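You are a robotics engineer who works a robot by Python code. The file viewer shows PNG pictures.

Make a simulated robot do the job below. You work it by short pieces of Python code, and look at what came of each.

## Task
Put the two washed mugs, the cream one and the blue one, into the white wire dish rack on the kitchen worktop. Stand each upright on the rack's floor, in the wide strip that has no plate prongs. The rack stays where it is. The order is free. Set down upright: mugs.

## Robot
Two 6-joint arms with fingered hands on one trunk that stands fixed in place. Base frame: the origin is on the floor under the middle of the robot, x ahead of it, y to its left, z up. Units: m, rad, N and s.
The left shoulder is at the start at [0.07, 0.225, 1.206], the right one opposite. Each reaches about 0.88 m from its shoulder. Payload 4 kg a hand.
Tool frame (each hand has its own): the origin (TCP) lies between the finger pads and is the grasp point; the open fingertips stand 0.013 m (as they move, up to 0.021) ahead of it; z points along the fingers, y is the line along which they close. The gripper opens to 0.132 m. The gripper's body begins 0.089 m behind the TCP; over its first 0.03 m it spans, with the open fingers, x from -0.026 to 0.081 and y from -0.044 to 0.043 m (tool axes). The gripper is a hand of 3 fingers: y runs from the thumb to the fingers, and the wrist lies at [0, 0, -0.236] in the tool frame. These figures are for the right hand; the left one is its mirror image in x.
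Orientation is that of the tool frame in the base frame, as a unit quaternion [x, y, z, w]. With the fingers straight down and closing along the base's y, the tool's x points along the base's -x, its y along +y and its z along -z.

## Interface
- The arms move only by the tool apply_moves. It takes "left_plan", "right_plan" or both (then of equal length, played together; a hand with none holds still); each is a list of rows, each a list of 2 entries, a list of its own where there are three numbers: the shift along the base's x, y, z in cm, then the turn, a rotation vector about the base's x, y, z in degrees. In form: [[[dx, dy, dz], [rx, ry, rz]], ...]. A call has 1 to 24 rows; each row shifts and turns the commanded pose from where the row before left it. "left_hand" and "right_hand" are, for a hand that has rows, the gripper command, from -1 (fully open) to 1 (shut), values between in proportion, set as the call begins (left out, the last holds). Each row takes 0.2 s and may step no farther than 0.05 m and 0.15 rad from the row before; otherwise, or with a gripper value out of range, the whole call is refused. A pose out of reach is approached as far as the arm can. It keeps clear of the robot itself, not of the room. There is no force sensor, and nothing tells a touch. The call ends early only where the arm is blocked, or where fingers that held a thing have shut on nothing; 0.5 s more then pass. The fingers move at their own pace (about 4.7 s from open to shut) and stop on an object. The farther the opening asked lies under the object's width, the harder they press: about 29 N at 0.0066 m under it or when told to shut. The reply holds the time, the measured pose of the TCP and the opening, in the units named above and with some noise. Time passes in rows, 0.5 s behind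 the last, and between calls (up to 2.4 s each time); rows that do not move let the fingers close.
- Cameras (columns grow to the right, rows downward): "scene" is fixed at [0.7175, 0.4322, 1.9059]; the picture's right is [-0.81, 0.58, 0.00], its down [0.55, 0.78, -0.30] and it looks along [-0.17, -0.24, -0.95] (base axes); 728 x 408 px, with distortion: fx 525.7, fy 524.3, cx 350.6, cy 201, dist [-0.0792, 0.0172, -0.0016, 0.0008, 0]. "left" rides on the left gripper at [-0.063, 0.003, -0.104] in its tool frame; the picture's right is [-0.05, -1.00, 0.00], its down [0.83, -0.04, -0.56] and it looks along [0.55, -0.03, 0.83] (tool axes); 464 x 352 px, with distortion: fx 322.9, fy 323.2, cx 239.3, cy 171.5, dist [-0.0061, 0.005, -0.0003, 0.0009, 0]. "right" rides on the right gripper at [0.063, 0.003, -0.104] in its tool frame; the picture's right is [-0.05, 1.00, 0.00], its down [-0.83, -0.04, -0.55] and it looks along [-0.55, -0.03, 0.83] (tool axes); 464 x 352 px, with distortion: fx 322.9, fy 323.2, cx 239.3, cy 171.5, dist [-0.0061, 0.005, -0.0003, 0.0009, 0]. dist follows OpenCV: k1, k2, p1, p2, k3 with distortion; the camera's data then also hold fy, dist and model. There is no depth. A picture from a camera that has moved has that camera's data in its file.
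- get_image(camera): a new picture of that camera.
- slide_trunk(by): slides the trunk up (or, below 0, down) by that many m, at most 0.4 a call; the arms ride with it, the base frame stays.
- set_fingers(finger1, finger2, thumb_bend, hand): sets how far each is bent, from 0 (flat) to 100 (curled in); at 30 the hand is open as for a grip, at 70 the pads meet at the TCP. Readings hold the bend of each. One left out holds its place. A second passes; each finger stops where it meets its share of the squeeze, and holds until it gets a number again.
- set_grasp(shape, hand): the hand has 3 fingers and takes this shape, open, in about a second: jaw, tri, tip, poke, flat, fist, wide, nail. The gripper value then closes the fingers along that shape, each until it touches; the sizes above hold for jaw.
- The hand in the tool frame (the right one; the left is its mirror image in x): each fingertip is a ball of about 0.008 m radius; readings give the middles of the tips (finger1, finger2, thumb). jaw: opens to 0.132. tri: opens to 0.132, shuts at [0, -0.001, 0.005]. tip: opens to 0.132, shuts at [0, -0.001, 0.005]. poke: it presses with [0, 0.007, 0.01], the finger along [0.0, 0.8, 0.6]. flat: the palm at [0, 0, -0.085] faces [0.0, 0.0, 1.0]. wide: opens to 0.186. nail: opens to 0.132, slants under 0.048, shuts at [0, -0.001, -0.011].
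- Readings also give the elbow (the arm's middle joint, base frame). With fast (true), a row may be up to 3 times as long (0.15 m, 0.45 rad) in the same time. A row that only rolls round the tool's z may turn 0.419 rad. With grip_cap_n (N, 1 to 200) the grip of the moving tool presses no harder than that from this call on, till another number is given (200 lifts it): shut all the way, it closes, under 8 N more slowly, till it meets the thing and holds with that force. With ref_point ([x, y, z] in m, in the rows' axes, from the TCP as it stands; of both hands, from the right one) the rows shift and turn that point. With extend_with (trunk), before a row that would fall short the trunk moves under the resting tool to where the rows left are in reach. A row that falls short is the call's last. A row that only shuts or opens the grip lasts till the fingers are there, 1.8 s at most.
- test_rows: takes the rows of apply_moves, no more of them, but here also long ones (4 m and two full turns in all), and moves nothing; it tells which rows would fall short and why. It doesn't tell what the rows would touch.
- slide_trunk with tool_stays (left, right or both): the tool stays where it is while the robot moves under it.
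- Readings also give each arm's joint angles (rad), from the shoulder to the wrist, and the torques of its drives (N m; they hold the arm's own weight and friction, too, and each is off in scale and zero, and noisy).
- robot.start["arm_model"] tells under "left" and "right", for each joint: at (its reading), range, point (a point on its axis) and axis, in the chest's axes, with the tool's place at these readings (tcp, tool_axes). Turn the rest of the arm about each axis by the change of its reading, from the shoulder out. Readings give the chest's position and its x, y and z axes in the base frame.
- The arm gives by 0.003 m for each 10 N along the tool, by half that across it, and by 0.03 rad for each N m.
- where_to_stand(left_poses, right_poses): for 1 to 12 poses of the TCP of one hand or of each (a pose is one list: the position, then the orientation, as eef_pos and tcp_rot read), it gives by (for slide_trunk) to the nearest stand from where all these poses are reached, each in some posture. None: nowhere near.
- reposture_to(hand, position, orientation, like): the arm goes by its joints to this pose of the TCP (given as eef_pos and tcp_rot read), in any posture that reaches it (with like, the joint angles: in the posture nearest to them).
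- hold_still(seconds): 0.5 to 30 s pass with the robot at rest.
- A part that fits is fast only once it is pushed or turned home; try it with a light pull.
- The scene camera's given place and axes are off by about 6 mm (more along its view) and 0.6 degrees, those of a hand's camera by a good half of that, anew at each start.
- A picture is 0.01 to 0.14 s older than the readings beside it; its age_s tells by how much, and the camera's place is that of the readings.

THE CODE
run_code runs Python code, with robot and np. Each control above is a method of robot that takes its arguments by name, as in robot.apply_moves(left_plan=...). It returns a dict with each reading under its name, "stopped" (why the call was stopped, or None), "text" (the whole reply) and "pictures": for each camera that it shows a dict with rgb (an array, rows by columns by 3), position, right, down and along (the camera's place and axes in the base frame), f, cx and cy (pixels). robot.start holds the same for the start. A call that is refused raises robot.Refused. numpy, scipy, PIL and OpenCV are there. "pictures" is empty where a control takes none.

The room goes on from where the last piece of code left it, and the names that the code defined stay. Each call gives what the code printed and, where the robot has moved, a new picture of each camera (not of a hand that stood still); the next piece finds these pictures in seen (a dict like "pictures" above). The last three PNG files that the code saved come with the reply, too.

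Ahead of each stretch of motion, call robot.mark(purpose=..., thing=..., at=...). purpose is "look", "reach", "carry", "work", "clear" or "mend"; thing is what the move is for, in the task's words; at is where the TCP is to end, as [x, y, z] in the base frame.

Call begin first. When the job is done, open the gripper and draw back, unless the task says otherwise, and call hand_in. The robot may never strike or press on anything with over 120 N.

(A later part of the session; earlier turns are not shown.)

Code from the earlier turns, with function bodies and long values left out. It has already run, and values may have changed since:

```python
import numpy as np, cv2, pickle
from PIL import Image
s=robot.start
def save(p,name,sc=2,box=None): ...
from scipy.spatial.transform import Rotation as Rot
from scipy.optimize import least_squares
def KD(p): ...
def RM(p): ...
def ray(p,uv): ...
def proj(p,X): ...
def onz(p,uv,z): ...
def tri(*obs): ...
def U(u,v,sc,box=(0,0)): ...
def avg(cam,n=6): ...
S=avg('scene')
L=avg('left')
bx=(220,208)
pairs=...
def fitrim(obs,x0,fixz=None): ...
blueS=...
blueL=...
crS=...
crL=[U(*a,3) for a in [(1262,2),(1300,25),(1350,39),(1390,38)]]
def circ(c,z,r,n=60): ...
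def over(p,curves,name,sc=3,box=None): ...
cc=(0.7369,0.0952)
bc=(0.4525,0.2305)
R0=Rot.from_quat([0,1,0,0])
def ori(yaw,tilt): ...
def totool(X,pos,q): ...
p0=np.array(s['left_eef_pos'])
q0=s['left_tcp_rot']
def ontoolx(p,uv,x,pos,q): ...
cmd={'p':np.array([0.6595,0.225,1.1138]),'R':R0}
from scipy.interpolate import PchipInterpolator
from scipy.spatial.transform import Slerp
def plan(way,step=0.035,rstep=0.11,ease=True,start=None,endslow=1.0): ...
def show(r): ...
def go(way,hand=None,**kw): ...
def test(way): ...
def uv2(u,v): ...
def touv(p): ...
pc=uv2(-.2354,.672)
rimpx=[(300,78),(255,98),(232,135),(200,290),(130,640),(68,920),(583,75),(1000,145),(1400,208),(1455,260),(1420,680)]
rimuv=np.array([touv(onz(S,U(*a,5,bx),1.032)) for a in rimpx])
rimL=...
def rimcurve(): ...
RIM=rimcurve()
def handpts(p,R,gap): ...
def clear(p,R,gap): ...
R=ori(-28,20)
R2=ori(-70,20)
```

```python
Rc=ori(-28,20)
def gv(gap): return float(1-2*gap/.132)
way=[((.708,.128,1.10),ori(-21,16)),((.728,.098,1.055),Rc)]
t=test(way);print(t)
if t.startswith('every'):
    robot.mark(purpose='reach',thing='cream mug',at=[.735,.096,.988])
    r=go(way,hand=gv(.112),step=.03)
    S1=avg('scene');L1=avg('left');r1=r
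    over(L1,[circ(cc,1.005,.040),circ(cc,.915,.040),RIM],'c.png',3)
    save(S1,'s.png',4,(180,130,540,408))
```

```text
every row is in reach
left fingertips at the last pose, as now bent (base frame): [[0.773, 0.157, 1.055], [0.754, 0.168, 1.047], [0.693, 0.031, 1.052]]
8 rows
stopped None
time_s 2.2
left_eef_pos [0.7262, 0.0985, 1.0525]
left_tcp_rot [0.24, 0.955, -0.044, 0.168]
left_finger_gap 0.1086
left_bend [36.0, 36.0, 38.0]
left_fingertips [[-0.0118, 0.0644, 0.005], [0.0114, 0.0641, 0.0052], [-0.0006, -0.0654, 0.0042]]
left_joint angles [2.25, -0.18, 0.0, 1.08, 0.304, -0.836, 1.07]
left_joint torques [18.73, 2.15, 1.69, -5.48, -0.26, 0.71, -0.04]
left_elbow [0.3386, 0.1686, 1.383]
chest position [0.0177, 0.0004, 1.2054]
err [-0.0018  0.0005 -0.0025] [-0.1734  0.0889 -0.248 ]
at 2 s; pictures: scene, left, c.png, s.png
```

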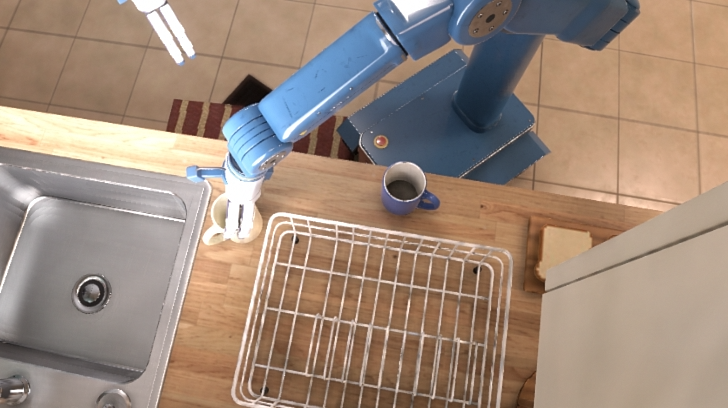

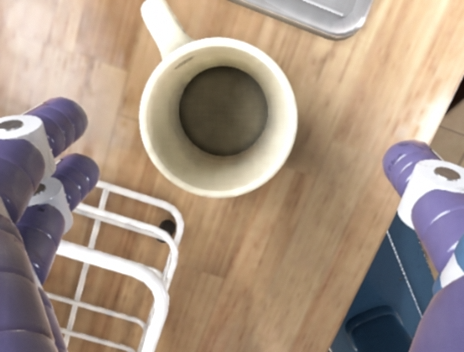

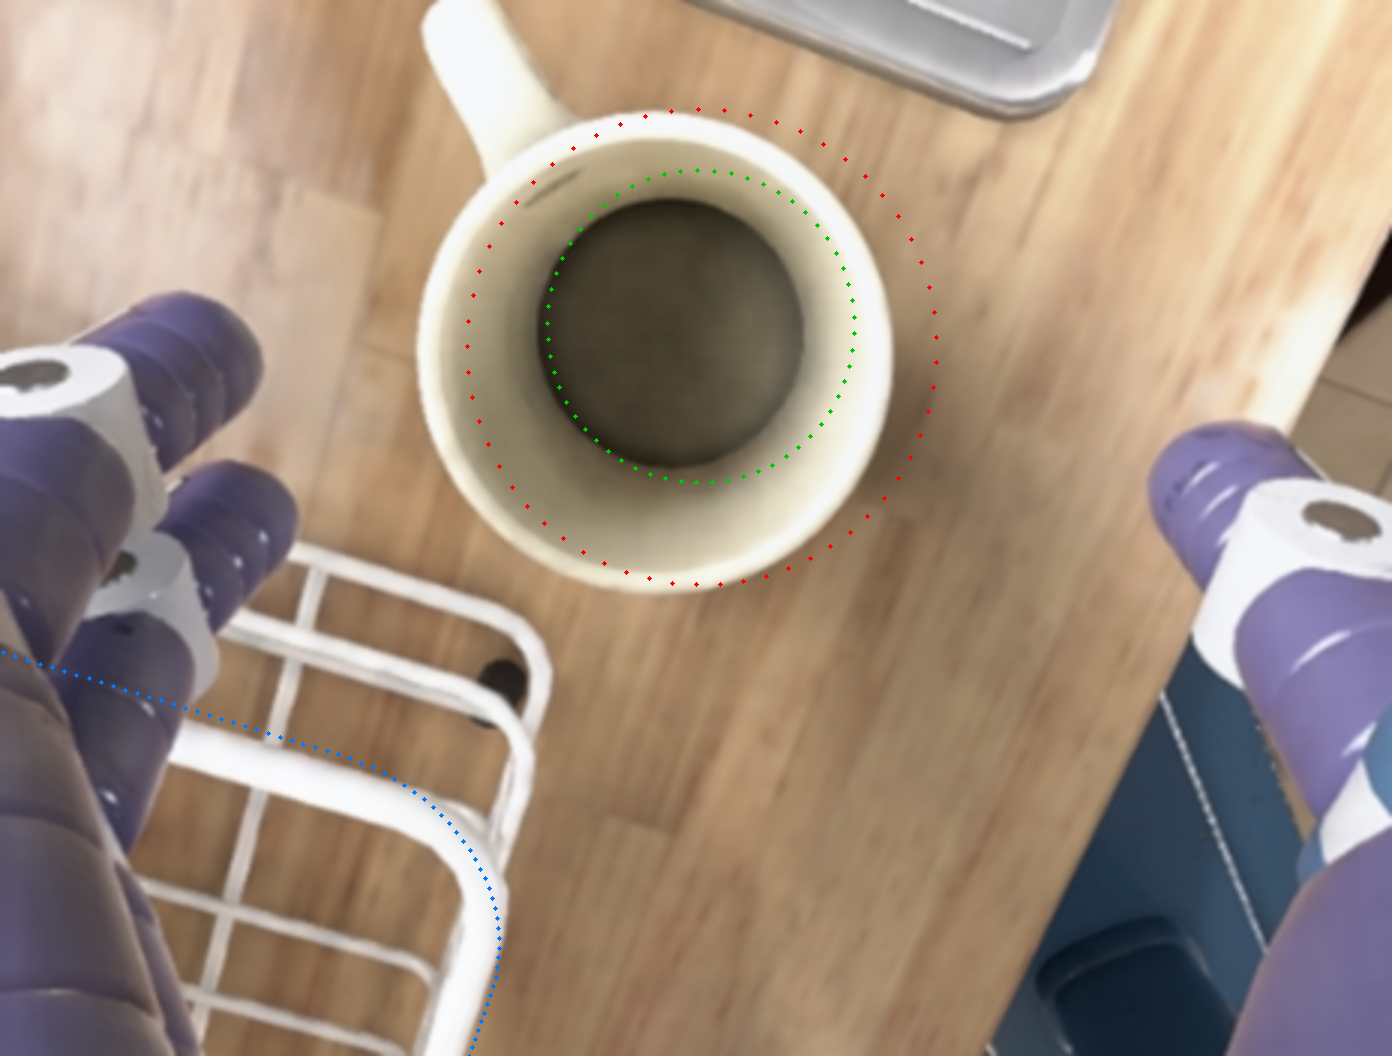

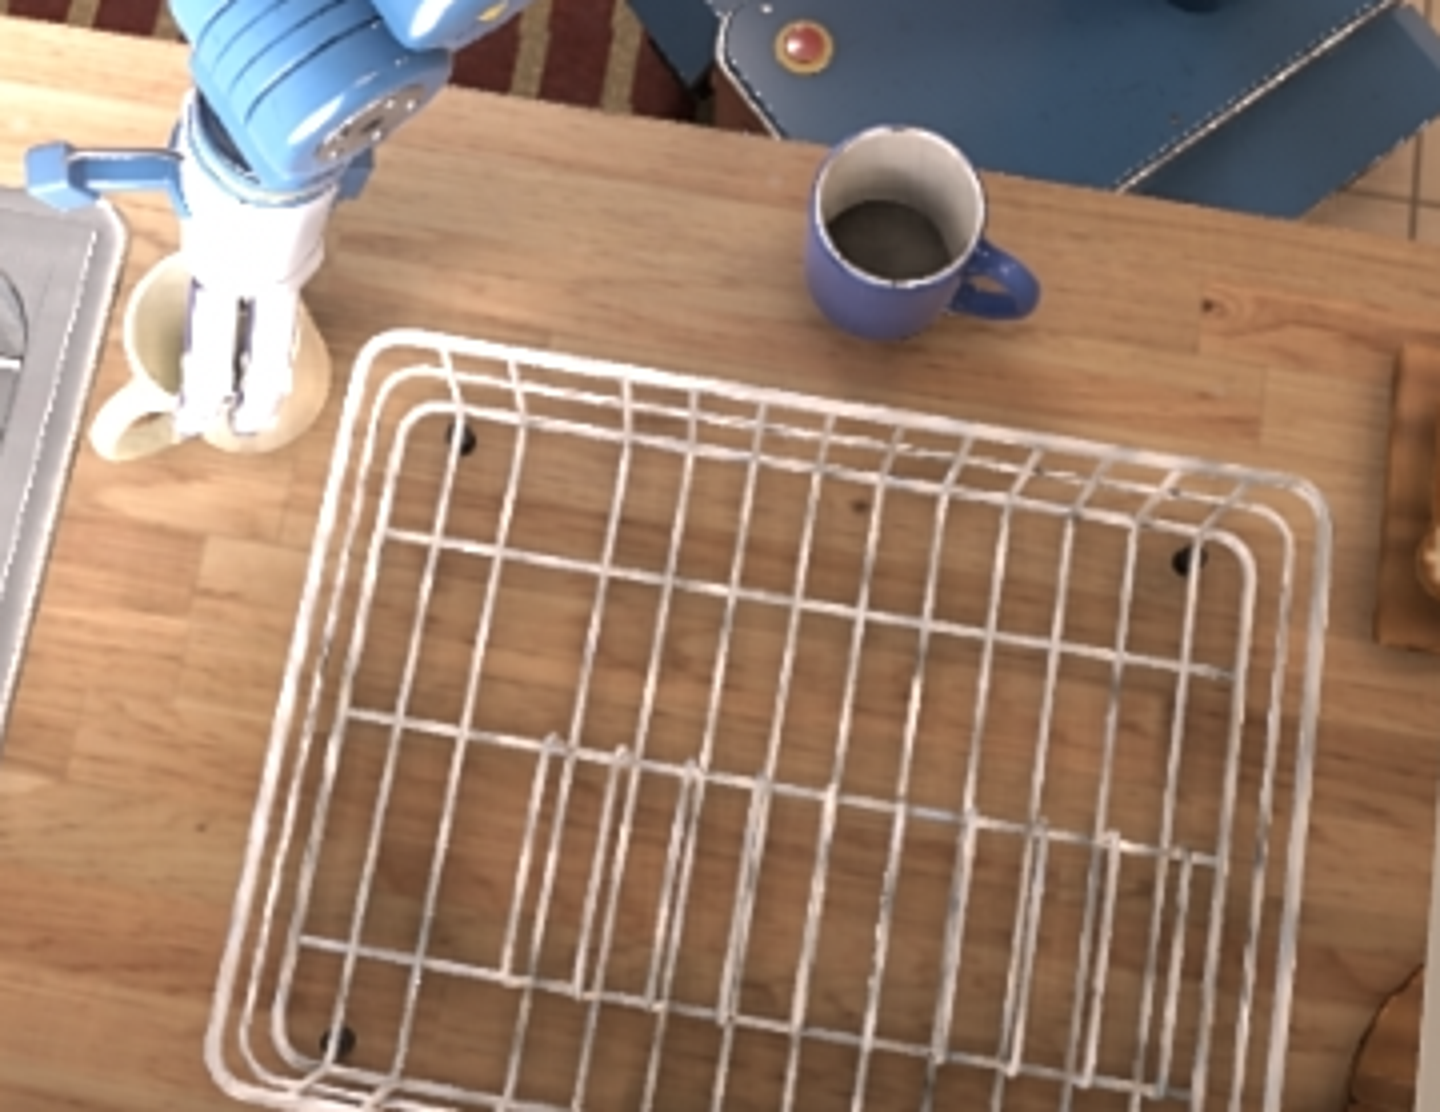

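```python
print(proj(L1,Rot.from_quat(r1['left_tcp_rot']).apply(r1['left_fingertips'])+r1['left_eef_pos'])*3+1)
crL1=[U(*a,3) for a in [(417,355),(440,250),(487,182),(575,124),(660,110),(760,135),(840,205),(885,300),(893,360),(872,455),(815,530),(740,578),(655,593),(560,573),(480,515),(432,435)]]
print(fitrim([(L1,a) for a in crL1],[.75,.1,1.0,.04],1.005))
b1=(180,130)
obs={n:[('S',U(*a,5,bx)),('L',U(*b,3))] for n,(a,b) in pairs.items() if n!='foot'}
obs['c2']+=[('L1',U(196,995,3))]
obs['c1']=[('S',U(436,542,4,b1)),('L1',U(230,910,3))]
obs['c0']=[('S',U(383,533,4,b1)),('L1',U(321,560,3))]
obs['e1']=[('S',U(459,411,4,b1)),('L',U(886,125,3)),('L1',U(432,972,3))]
obs['e2']=[('S',U(522,421,4,b1)),('L',U(800,198,3))]
obs['e3']=[('S',U(627,437,4,b1)),('L',U(672,308,3))]
obs['foot']=[('S',U(461,440,4,b1)),('L',U(853,80,3)),('L1',U(499,694,3))]
obs['plank']=[('S',U(293,477,4,b1))] 
del obs['plank']
cams={'S':S,'L':L,'L1':L1}
rims={'blue':[('S',a) for a in blueS]+[('L',a) for a in blueL],'cream':[('S',a) for a in crS]+[('L',a) for a in crL[1:]]+[('L1',a) for a in crL1]}
def corr(p,x):
    q=dict(p);M=RM(p);q['position']=np.array(p['position'])+M@x[:3];M2=M@Rot.from_rotvec(x[3:]).as_matrix();q['right'],q['down'],q['along']=M2.T;return q
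def bundle():
    names=list(obs);X0=np.array([tri(*[(cams[c],uv) for c,uv in obs[n]])[0] for n in names]);hc=[c for c in cams if c!='S']
    k=20+6*len(hc)
    def cc_(x):
        C={'S':corr(S,x[:6])}
        for i,c in enumerate(hc): C[c]=corr(cams[c],x[6:12]+x[20+6*i:26+6*i])
        return C
    def res(x):
        C=cc_(x);X=x[k:].reshape(-1,3);o=[x[:6]/[.005,.005,.008,.008,.008,.008],x[6:12]/[.002,.002,.003,.004,.004,.004],x[20:k]/np.tile([.0005]*3+[.0015]*3,len(hc))]
        for n,P in zip(names,X):
            for c,uv in obs[n]: o.append((proj(C[c],P)[0]-uv)/(.5 if c=='S' else 1.0))
        for j,n in enumerate(rims):
            m=x[12+4*j:16+4*j];o.append([(np.linalg.norm(onz(C[c],uv,m[2])[:2]-m[:2])-m[3])/(.001 if c=='S' else .0006) for c,uv in rims[n]])
        return np.concatenate(o)
    x0=np.r_[np.zeros(12),[.4525,.23,1.005,.04,.74,.1,1.005,.04],np.zeros(6*len(hc)),X0.ravel()]
    r=least_squares(res,x0,x_scale=1e-3,loss='soft_l1',max_nfev=25);x=r.x
    print('rms',np.std(r.fun),'S',x[:6],'H',x[6:12],'\nblue',x[12:16],'cream',x[16:20])
    Xs=dict(zip(names,x[k:].reshape(-1,3)))
    for n,P in Xs.items(): print(n,P,touv(P))
    return x,cc_(x),Xs
xb,C,Xs=bundle()
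```

```text
[[ 194.6119  352.8697]
 [ 240.0088  511.2279]
 [1217.2664  482.0899]]
(array([0.7395, 0.1029, 0.9994, 0.0406]), np.float64(0.00021390361621300463))
rms 5.721803810667024 S [ 0.0014  0.0014  0.0152 -0.0024 -0.0025 -0.0105] H [-0.0007  0.0013  0.0013 -0.0013  0.0011  0.0034] 
blue [0.4588 0.2315 1.0123 0.0384] cream [0.7383 0.1034 1.0093 0.0393]
c2 [0.6893 0.2499 0.9667] [-0.3107  0.6641]
c3 [0.653  0.28   0.9375] [-0.2637  0.6598]
c4 [0.6318 0.3007 0.9387] [-0.2341  0.6594]
c5 [0.6111 0.3216 0.9391] [-0.2047  0.6595]
c6 [0.5901 0.3427 0.94  ] [-0.1749  0.6596]
c7 [0.5686 0.3634 0.9383] [-0.1451  0.659 ]
c8 [0.5477 0.3839 0.9385] [-0.1158  0.6588]
m5 [0.6691 0.381  0.9381] [-0.2038  0.7425]
m6 [0.6481 0.4013 0.9366] [-0.1746  0.7421]
m7 [0.6271 0.4217 0.937 ] [-0.1452  0.7417]
e4 [0.5898 0.2571 0.9437] [-0.2353  0.5989]
e5 [0.5689 0.2779 0.9433] [-0.2058  0.5988]
e6 [0.5478 0.299  0.9441] [-0.176   0.5988]
e7 [0.5274 0.3194 0.9454] [-0.1471  0.5988]
e8 [0.5059 0.3404 0.9446] [-0.117   0.5984]
e9 [0.4849 0.3613 0.9448] [-0.0874  0.5984]
e10 [0.4647 0.3816 0.9458] [-0.0587  0.5984]
t3 [0.6047 0.2315 1.0356] [-0.2639  0.5913]
t4 [0.5843 0.2523 1.0365] [-0.2348  0.5916]
t5 [0.5631 0.273  1.0355] [-0.2052  0.5912]
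t6 [0.5422 0.2938 1.035 ] [-0.1757  0.5911]
knot [0.5362 0.3208 0.9179] [-0.1523  0.606 ]
c1 [0.6882 0.2118 1.0213] [-0.3369  0.6364]
c0 [0.7274 0.2071 0.9333] [-0.3679  0.6608]
e1 [0.6651 0.1898 1.0078] [-0.3361  0.6045]
e2 [0.6456 0.202  0.9466] [-0.3137  0.5994]
e3 [0.6103 0.2361 0.9439] [-0.2646  0.5985]
foot [0.6728 0.1881 0.9244] [-0.3427  0.6087]
at 2 s; pictures: none, as the robot has not moved
```

```python
for n in ['c1','c2','e1']: obs[n]=[o for o in obs[n] if o[0]!='L1']
del obs['c1']
for n in ['c2','c3','c4','e1','e2','e3','e4']: print(n,proj(L1,tri(*[(cams[c],uv) for c,uv in obs[n]])[0])*3+1)
save(L1,'a.png',6,(50,170,230,352))
```

```text
c2 [[260.226  758.6455]]
c3 [[224.1233 911.6108]]
c4 [[202.7477 999.6894]]
e1 [[525.1379 734.5995]]
e2 [[495.8968 828.5255]]
e3 [[448.3494 977.2572]]
e4 [[ 418.0649 1061.2907]]
at 2 s; pictures: a.png
```

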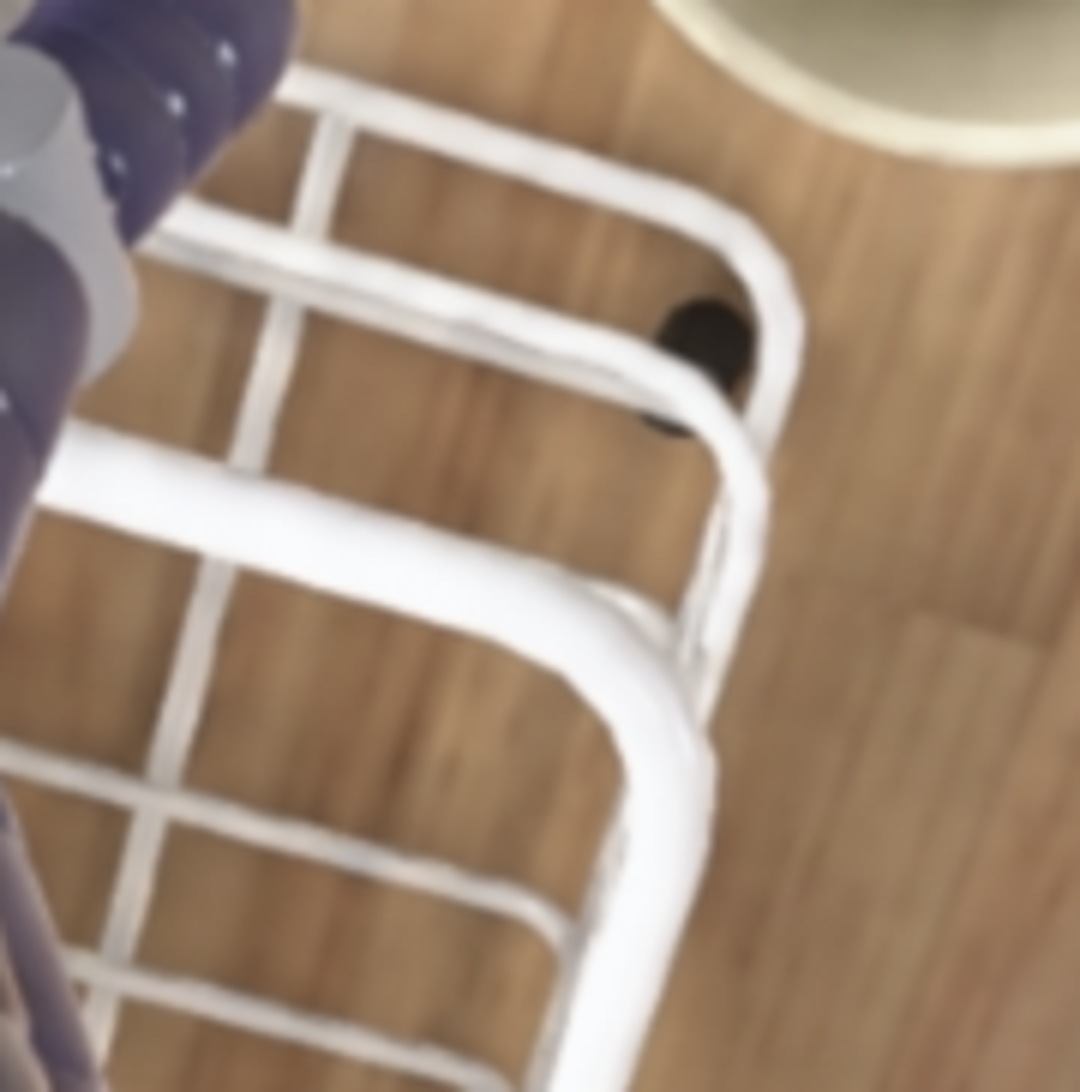

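```python
b2=(50,170)
obs['c3']+=[('L1',U(157,798,6,b2))];obs['c4']+=[('L1',U(113,975,6,b2))]
obs['c0']=[('S',U(383,533,4,b1)),('L1',U(343,98,6,b2))]
xb,C,Xs=bundle()
print(onz(C['L1'],U(450,10,3),.98))
cm=xb[16:20];bm=xb[12:16]
S1c=corr(S1,xb[:6])
over(S1c,[circ(cm,cm[2],cm[3]),circ(cm,.915,cm[3]),circ(bm,bm[2],bm[3]),circ(bm,.915,bm[3])],'a.png',6,(190,150,450,260))
```

```text
rms 0.514613636438585 S [ 0.0006  0.0028  0.0064 -0.0017 -0.0007 -0.01  ] H [-0.0003  0.0004  0.0004 -0.0009 -0.0019  0.001 ] 
blue [0.4568 0.2322 1.0097 0.0388] cream [0.7395 0.1032 1.009  0.0395]
c2 [0.689  0.2459 0.9305] [-0.3133  0.661 ]
c3 [0.6536 0.2813 0.9356] [-0.2632  0.6611]
c4 [0.632  0.3023 0.9357] [-0.2332  0.6607]
c5 [0.6112 0.3235 0.9359] [-0.2034  0.6609]
c6 [0.5899 0.3449 0.9369] [-0.1733  0.661 ]
c7 [0.5682 0.3658 0.9353] [-0.1431  0.6604]
c8 [0.5471 0.3866 0.9357] [-0.1135  0.6603]
m5 [0.67   0.3835 0.9353] [-0.2026  0.7449]
m6 [0.6488 0.4041 0.9338] [-0.173   0.7445]
m7 [0.6275 0.4248 0.9343] [-0.1433  0.7441]
e4 [0.5895 0.2582 0.9402] [-0.2343  0.5994]
e5 [0.5684 0.2793 0.94  ] [-0.2044  0.5994]
e6 [0.5471 0.3006 0.9408] [-0.1743  0.5994]
e7 [0.5264 0.3213 0.9423] [-0.145   0.5994]
e8 [0.5047 0.3426 0.9415] [-0.1146  0.5991]
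e9 [0.4835 0.3638 0.9419] [-0.0847  0.5991]
e10 [0.463  0.3844 0.943 ] [-0.0556  0.5992]
t3 [0.6045 0.232  1.0332] [-0.2634  0.5915]
t4 [0.584  0.2532 1.0342] [-0.2339  0.592 ]
t5 [0.5626 0.2741 1.0333] [-0.204   0.5916]
t6 [0.5413 0.2952 1.0329] [-0.1741  0.5915]
knot [0.5353 0.3228 0.9145] [-0.1502  0.6068]
c0 [0.7284 0.2079 0.9321] [-0.368   0.6621]
e1 [0.6674 0.182  0.947 ] [-0.3432  0.6006]
e2 [0.6459 0.2023 0.9426] [-0.3137  0.5997]
e3 [0.6102 0.2369 0.9403] [-0.264  0.599]
foot [0.6735 0.1887 0.9232] [-0.3428  0.6096]
[0.8107 0.1106 0.98  ]
at 2 s; pictures: a.png
```

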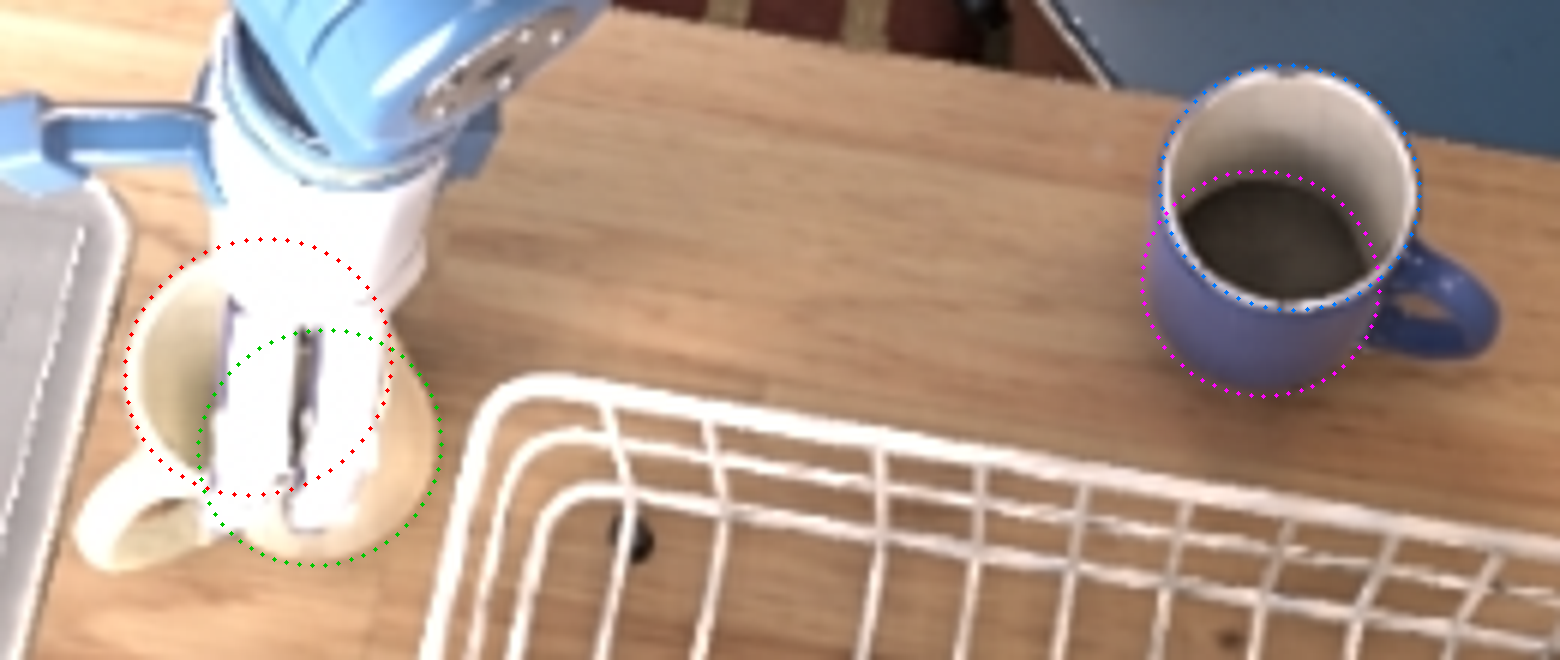

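```python
g=np.array([cm[0],cm[1],0.975])-.005*Rc.apply([0,0,1])
print(g,clear(g,Rc,.11))
gc=g+[.001,-.0003,.002]
robot.mark(purpose='reach',thing='cream mug',at=list(map(float,g)))
r=go([(gc+[-.002,0,.04],Rc),(gc,Rc)],step=.018)
if not r['stopped'] and np.linalg.norm(np.array(r['left_eef_pos'])-g)<.004:
    r=robot.apply_moves(left_plan=[[[0,0,0],[0,0,0]]],left_hand=1,grip_cap_n=25);show(r);r2=r
    L2=corr(avg('left'),xb[6:12]);S2=corr(avg('scene'),xb[:6])
    over(L2,[circ(cm,cm[2],cm[3]),circ(cm,.9145,cm[3])],'c.png',3)
    over(S2,[circ(cm,cm[2],cm[3]),circ(cm,.9145,cm[3])],'a.png',8,(180,150,310,270))
```

```text
[0.738  0.104  0.9797] 0.009734223674577495
5 rows
stopped None
time_s 3.7
left_eef_pos [0.7375, 0.105, 0.9807]
left_tcp_rot [0.238, 0.956, -0.044, 0.168]
left_finger_gap 0.1086
left_bend [36.0, 36.0, 38.0]
left_fingertips [[-0.0118, 0.0644, 0.005], [0.0114, 0.0641, 0.0052], [-0.0006, -0.0654, 0.0042]]
left_joint angles [2.1, -0.161, 0.0, 1.035, 0.293, -0.733, 1.045]
left_joint torques [18.49, 3.49, 0.97, -5.17, -0.37, 0.31, 0.16]
left_elbow [0.3612, 0.1735, 1.3399]
chest position [0.0161, 0.0003, 1.205]
err [-0.0015  0.0013 -0.001 ] [-0.2071  0.1178 -0.0016]
stopped None
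time_s 6.7
left_eef_pos [0.7378, 0.1046, 0.9805]
left_tcp_rot [0.24, 0.955, -0.043, 0.169]
left_finger_gap 0.0699
left_bend [50.0, 50.0, 48.0]
left_fingertips [[-0.0119, 0.0411, 0.0052], [0.0122, 0.0412, 0.0045], [-0.0001, -0.0471, 0.0044]]
left_joint angles [2.101, -0.162, 0.0, 1.038, 0.293, -0.731, 1.047]
left_joint torques [20.12, 1.96, 1.43, -5.5, -0.22, 0.58, 0.11]
left_elbow [0.3611, 0.1717, 1.3419]
chest position [0.0166, 0.0, 1.2054]
at 7 s; pictures: scene, left, c.png, a.png
```

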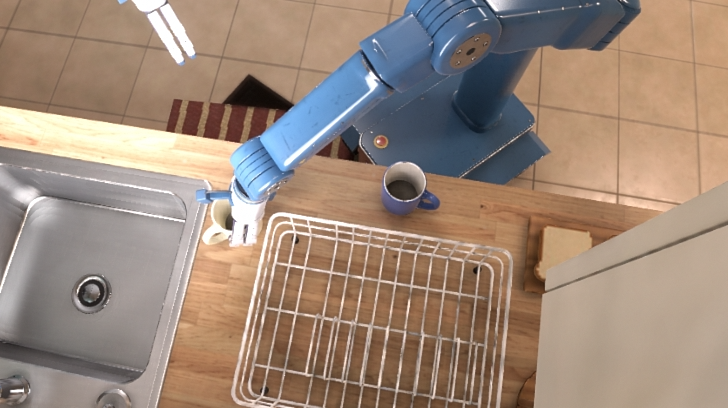

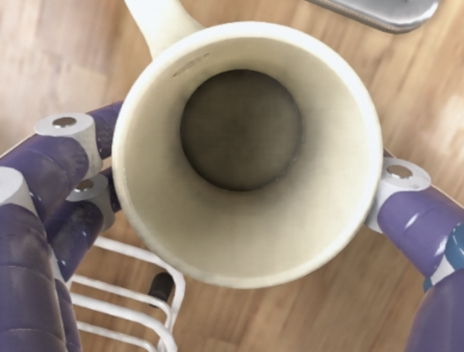

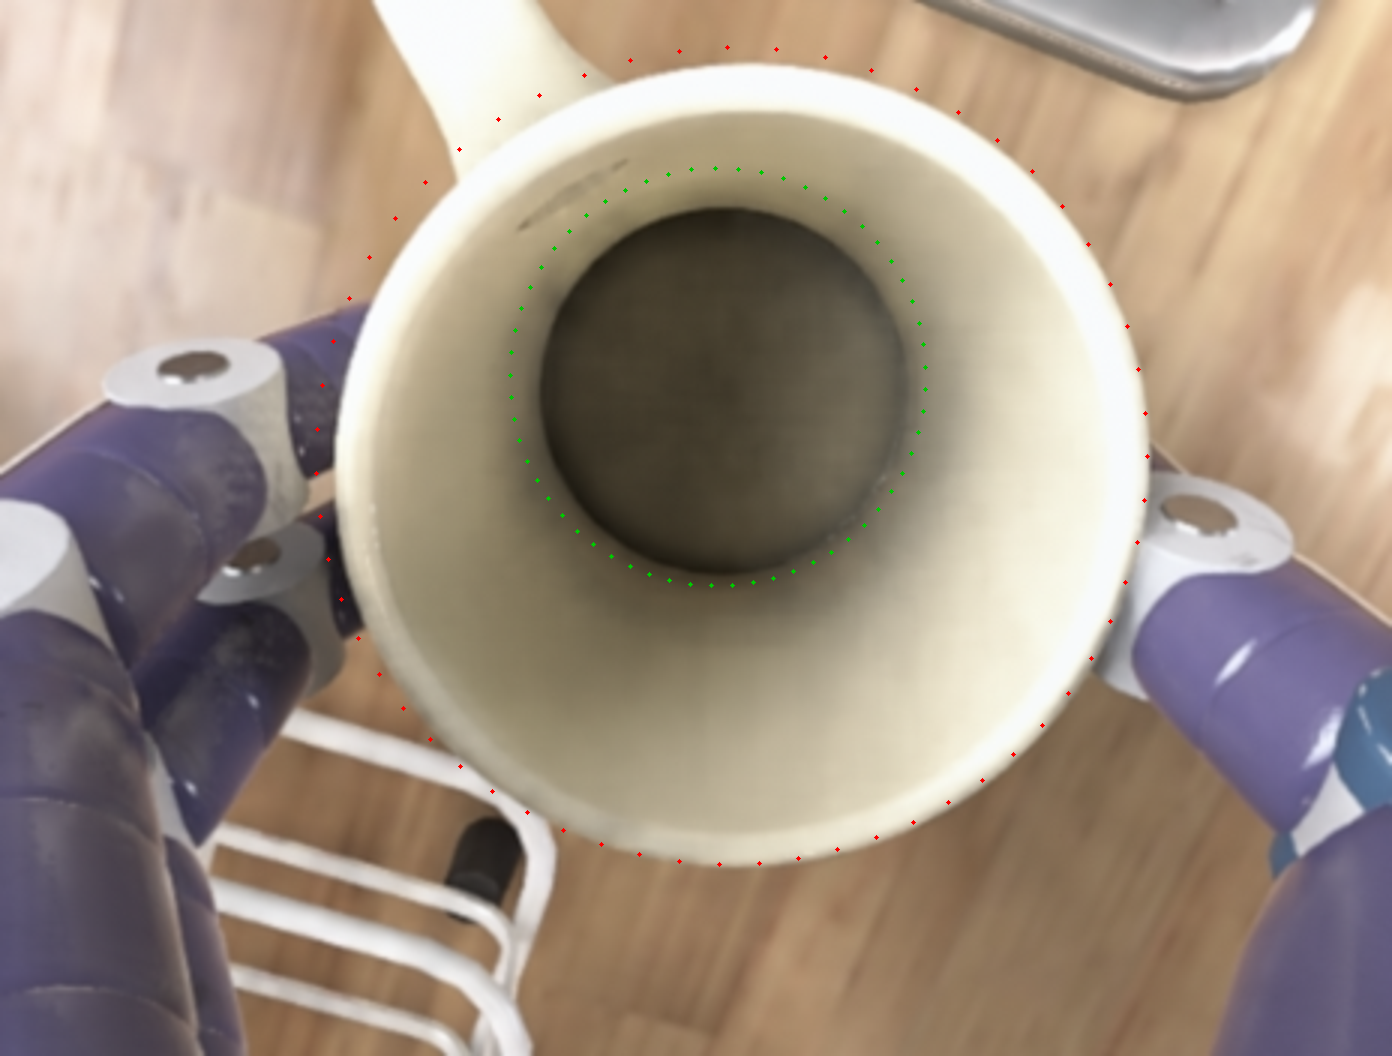

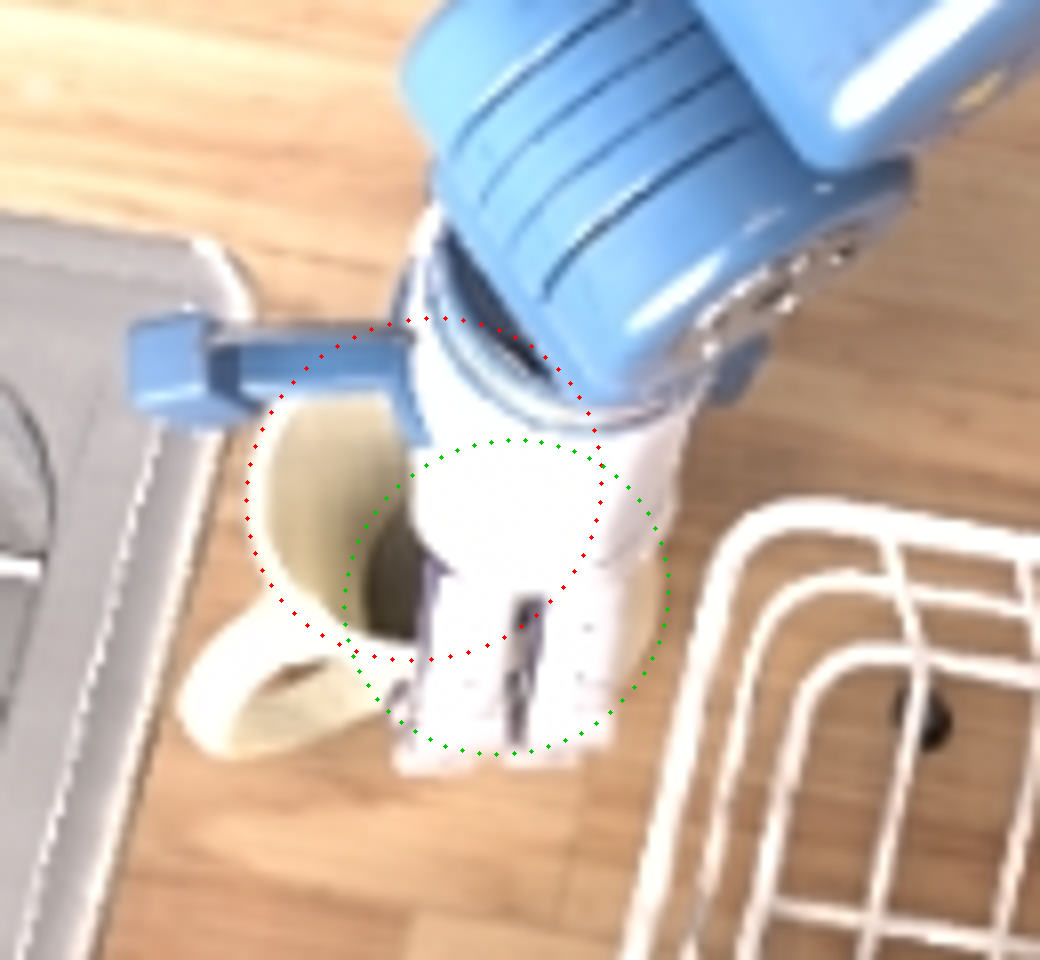

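```python
way=[((.736,.101,1.04),Rc),((.720,.104,1.13),Rc)]
t=test(way);print(t)
pc=uv2(-.2335,.674)
if t.startswith('every'):
    robot.mark(purpose='carry',thing='cream mug',at=[float(pc[0]),float(pc[1]),1.005])
    r=go(way,step=.022);r3=r
    L3=corr(avg('left'),xb[6:12])
    save(np.hstack([L2['rgb'],L3['rgb']]),'c.png',2)
```

```text
every row is in reach
left fingertips at the last pose, as now bent (base frame): [[0.75, 0.134, 1.13], [0.729, 0.144, 1.121], [0.698, 0.062, 1.127]]
8 rows
stopped None
time_s 8.8
left_eef_pos [0.7183, 0.1036, 1.1299]
left_tcp_rot [0.24, 0.955, -0.044, 0.168]
left_finger_gap 0.0679
left_bend [52.0, 50.0, 48.0]
left_fingertips [[-0.0122, 0.0381, 0.0054], [0.0121, 0.0412, 0.0049], [0.0004, -0.0465, 0.0039]]
left_joint angles [2.358, -0.162, 0.0, 1.031, 0.283, -0.991, 1.098]
left_joint torques [19.24, 3.67, 1.48, -6.68, -0.32, 0.7, 0.2]
left_elbow [0.3174, 0.1717, 1.4118]
chest position [0.0162, -0.0009, 1.2057]
err [-0.0017 -0.0004 -0.0001] [-0.1734  0.0889 -0.248 ]
at 9 s; pictures: scene, left, c.png
```

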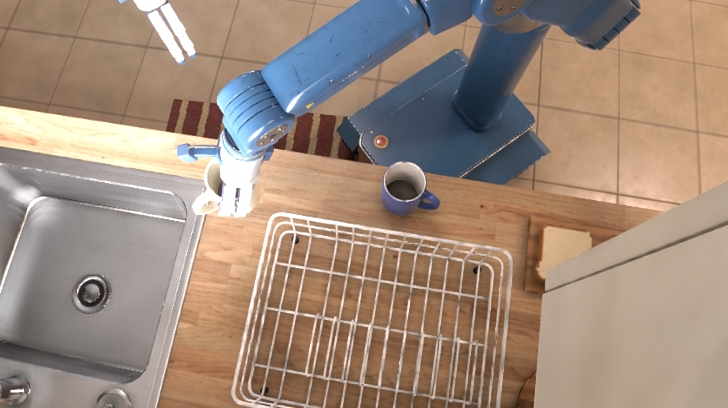

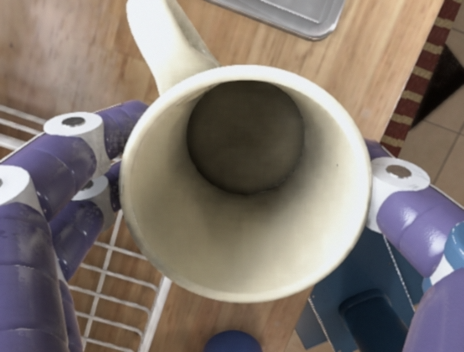

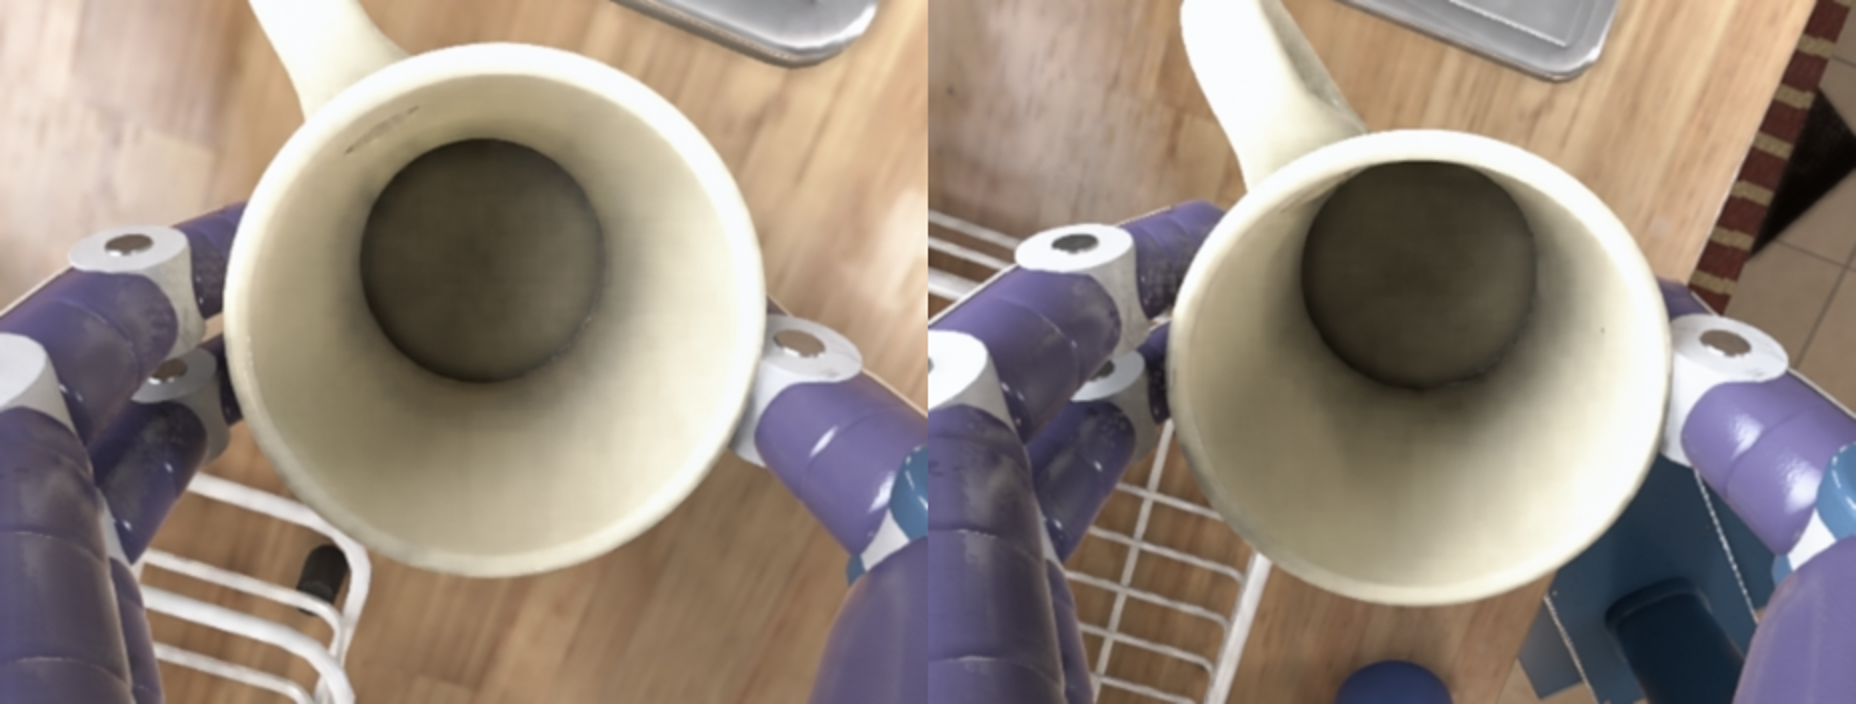

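```python
L3b=corr(avg('left',3),xb[6:12]);S3=corr(avg('scene',4),xb[:6])
print(np.abs(L3b['rgb'].astype(float)-L3['rgb']).mean())
def onplane(p,uv,c,n):
    o,d=ray(p,uv);return o+d*np.dot(c-o,n)/np.dot(d,n)
rim2=[U(*a,3) for a in [(335,460),(368,305),(457,182),(612,86),(750,62),(900,90),(1030,180),(1115,300),(1148,450),(1120,600),(1040,725),(900,830),(735,866),(570,830),(450,750),(365,620)]]
bot2=[U(*a,3) for a in [(540,385),(590,265),(720,207),(850,260),(908,390),(855,520),(722,574),(590,515)]]
print(fitrim([(L2,a) for a in rim2],[.74,.1,1,.04],1.008),fitrim([(L2,a) for a in bot2],[.74,.1,1,.04],.921))
print(fitrim([(L2,a) for a in rim2]+[(C['L1'],a) for a in crL1],[.74,.1,1,.04]))
bot1=[U(*a,3) for a in [(538,330),(575,238),(668,198),(765,238),(805,332),(765,428),(672,468),(578,428)]]
print(fitrim([(L2,a) for a in bot2]+[(C['L1'],a) for a in bot1],[.74,.1,.92,.035]))
save(L3b,'c.png',3);save(S3,'a.png',8,(160,120,290,240))
```

```text
0.695245150862069
(array([0.7383, 0.1028, 0.9904, 0.0393]), np.float64(0.0002215278991649552)) (array([0.7378, 0.1029, 0.9998, 0.0337]), np.float64(0.00018507855245446827))
(array([0.7389, 0.1031, 1.0082, 0.0394]), np.float64(0.000558425031213333))
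(array([0.7391, 0.1027, 0.9294, 0.0324]), np.float64(0.00042739336860867687))
at 9 s; pictures: c.png, a.png
```

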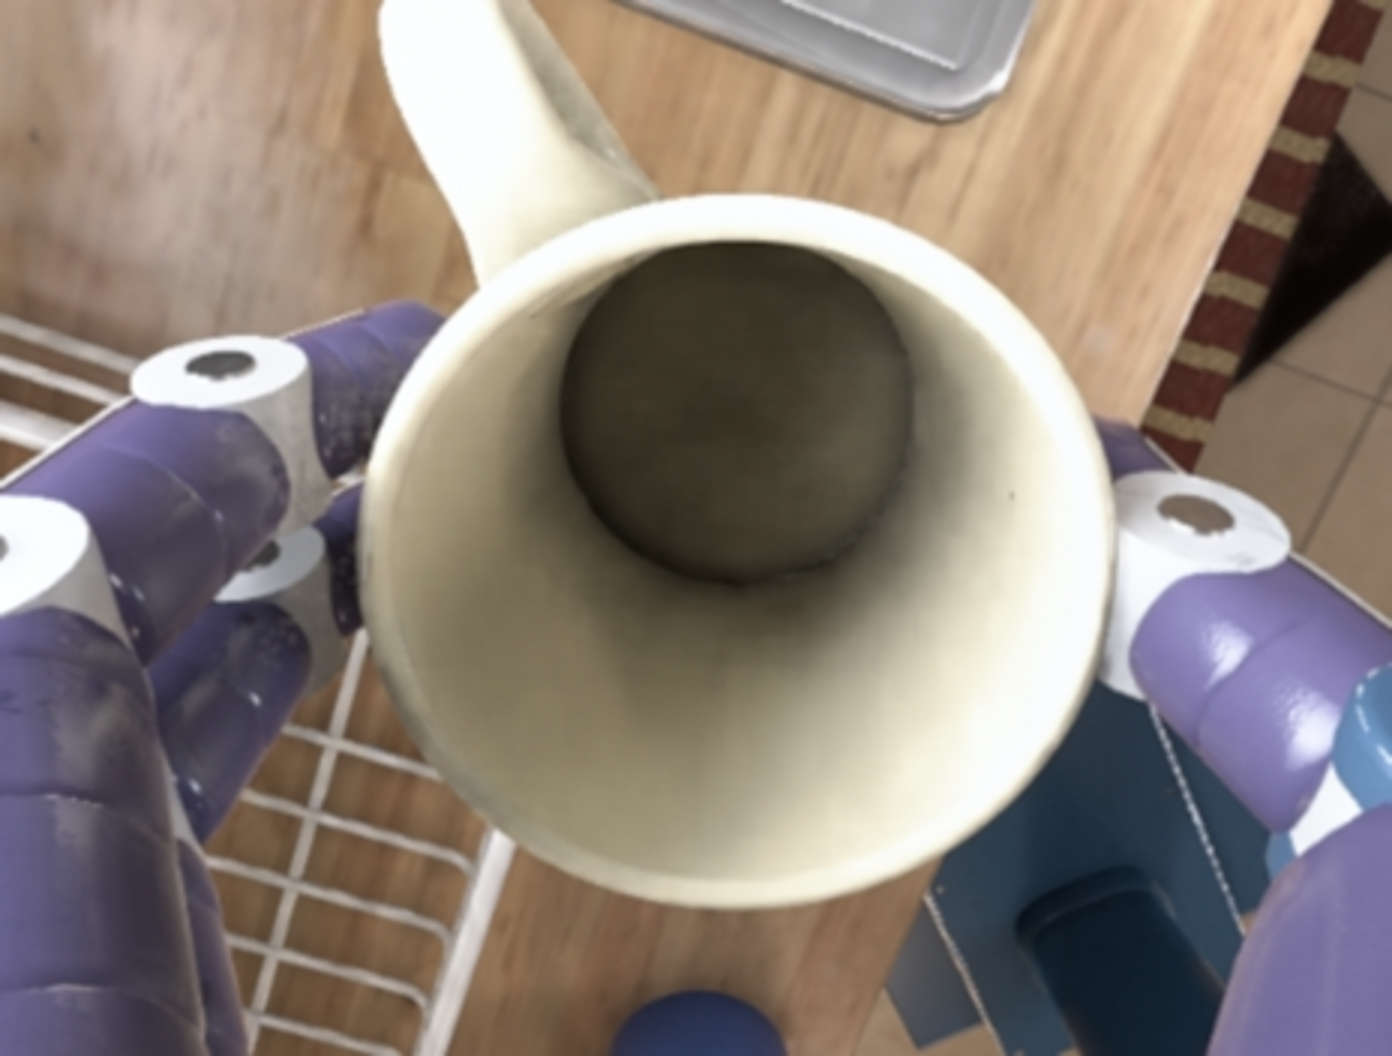

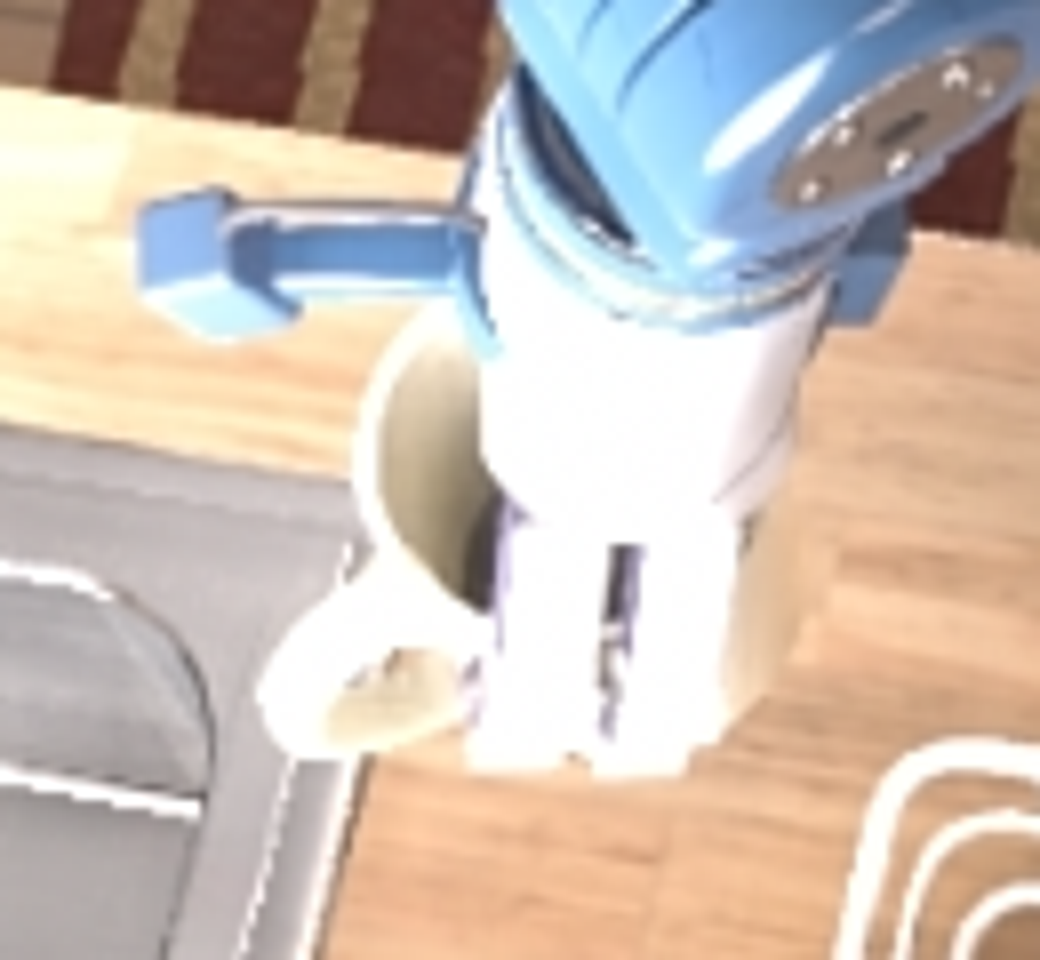

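```python
rim3=[U(*a,3) for a in [(359,540),(385,420),(445,320),(478,285),(660,199),(760,192),(900,220),(1020,305),(1095,420),(1116,550),(1090,690),(1020,795),(900,875),(740,908),(600,885),(490,825),(400,710)]]
bot3=[U(*a,3) for a in [(561,410),(580,325),(625,265),(850,265),(895,325),(913,410),(865,530),(738,584),(612,530)]]
def mugpose(p,rim,bot,c0,rr=.0393,dep=.085,rb=.0334):
    def un(x):
        n=np.array([x[3],x[4],1.]);return x[:3],n/np.linalg.norm(n)
    def res(x):
        c,n=un(x);cb=c-dep*n
        return [np.linalg.norm(onplane(p,a,c,n)-c)-rr for a in rim]+[np.linalg.norm(onplane(p,a,cb,n)-cb)-rb for a in bot]
    r=least_squares(res,[*c0,0,0],x_scale=[1e-3]*3+[1e-2]*2);return (*un(r.x),np.std(r.fun))
for p,ri,bo,rr_ in ((L2,rim2,bot2,r2),(L3b,rim3,bot3,r3)):
    P=np.array(rr_['left_eef_pos']);Rm=Rot.from_quat(rr_['left_tcp_rot'])
    c,n,e=mugpose(p,ri,bo,P+[0,0,.03]);print(c,n,np.degrees(np.arccos(n[2])),e,'tool',Rm.inv().apply(c-P),Rm.inv().apply(n))
def circ3(c,n,r,k=60):
    a=np.cross(n,[0,1,0]);a/=np.linalg.norm(a);b=np.cross(n,a);t=np.linspace(0,2*np.pi,k)[:,None];return c+r*(a*np.cos(t)+b*np.sin(t))
over(S3,[circ3(c,n,.0393),circ3(c-.0937*n,n,.0393)],'a.png',8,(160,120,290,240))
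c3t,n3t=Rm.inv().apply(c-P),Rm.inv().apply(n)
for t in r3['left_fingertips']:
    d=np.array(t)-c3t;print('depth',-d@n3t,'radial',np.linalg.norm(d-(d@n3t)*n3t),d-(d@n3t)*n3t)
```

```text
[0.7384 0.1028 1.0078] [ 0.0044 -0.0009  1.    ] 0.25589365219140014 0.0002104120719560764 tool [-0.0107 -0.0013 -0.0252] [-0.3474  0.0002 -0.9377]
[0.7121 0.1074 1.1538] [-0.0544  0.068   0.9962] 4.9966398300905785 0.00033493767079109275 tool [-0.0014  0.0003 -0.0249] [-0.2655  0.0307 -0.9636]
depth 0.025157512988496722 radial 0.04280393067113147 [-0.0175  0.0386  0.0061]
depth 0.031032438360252115 radial 0.04218172981630323 [ 0.0052  0.0419 -0.0001]
depth 0.029658366189247665 radial 0.046291165573061836 [-0.0061 -0.0459  0.0002]
at 9 s; pictures: a.png
```

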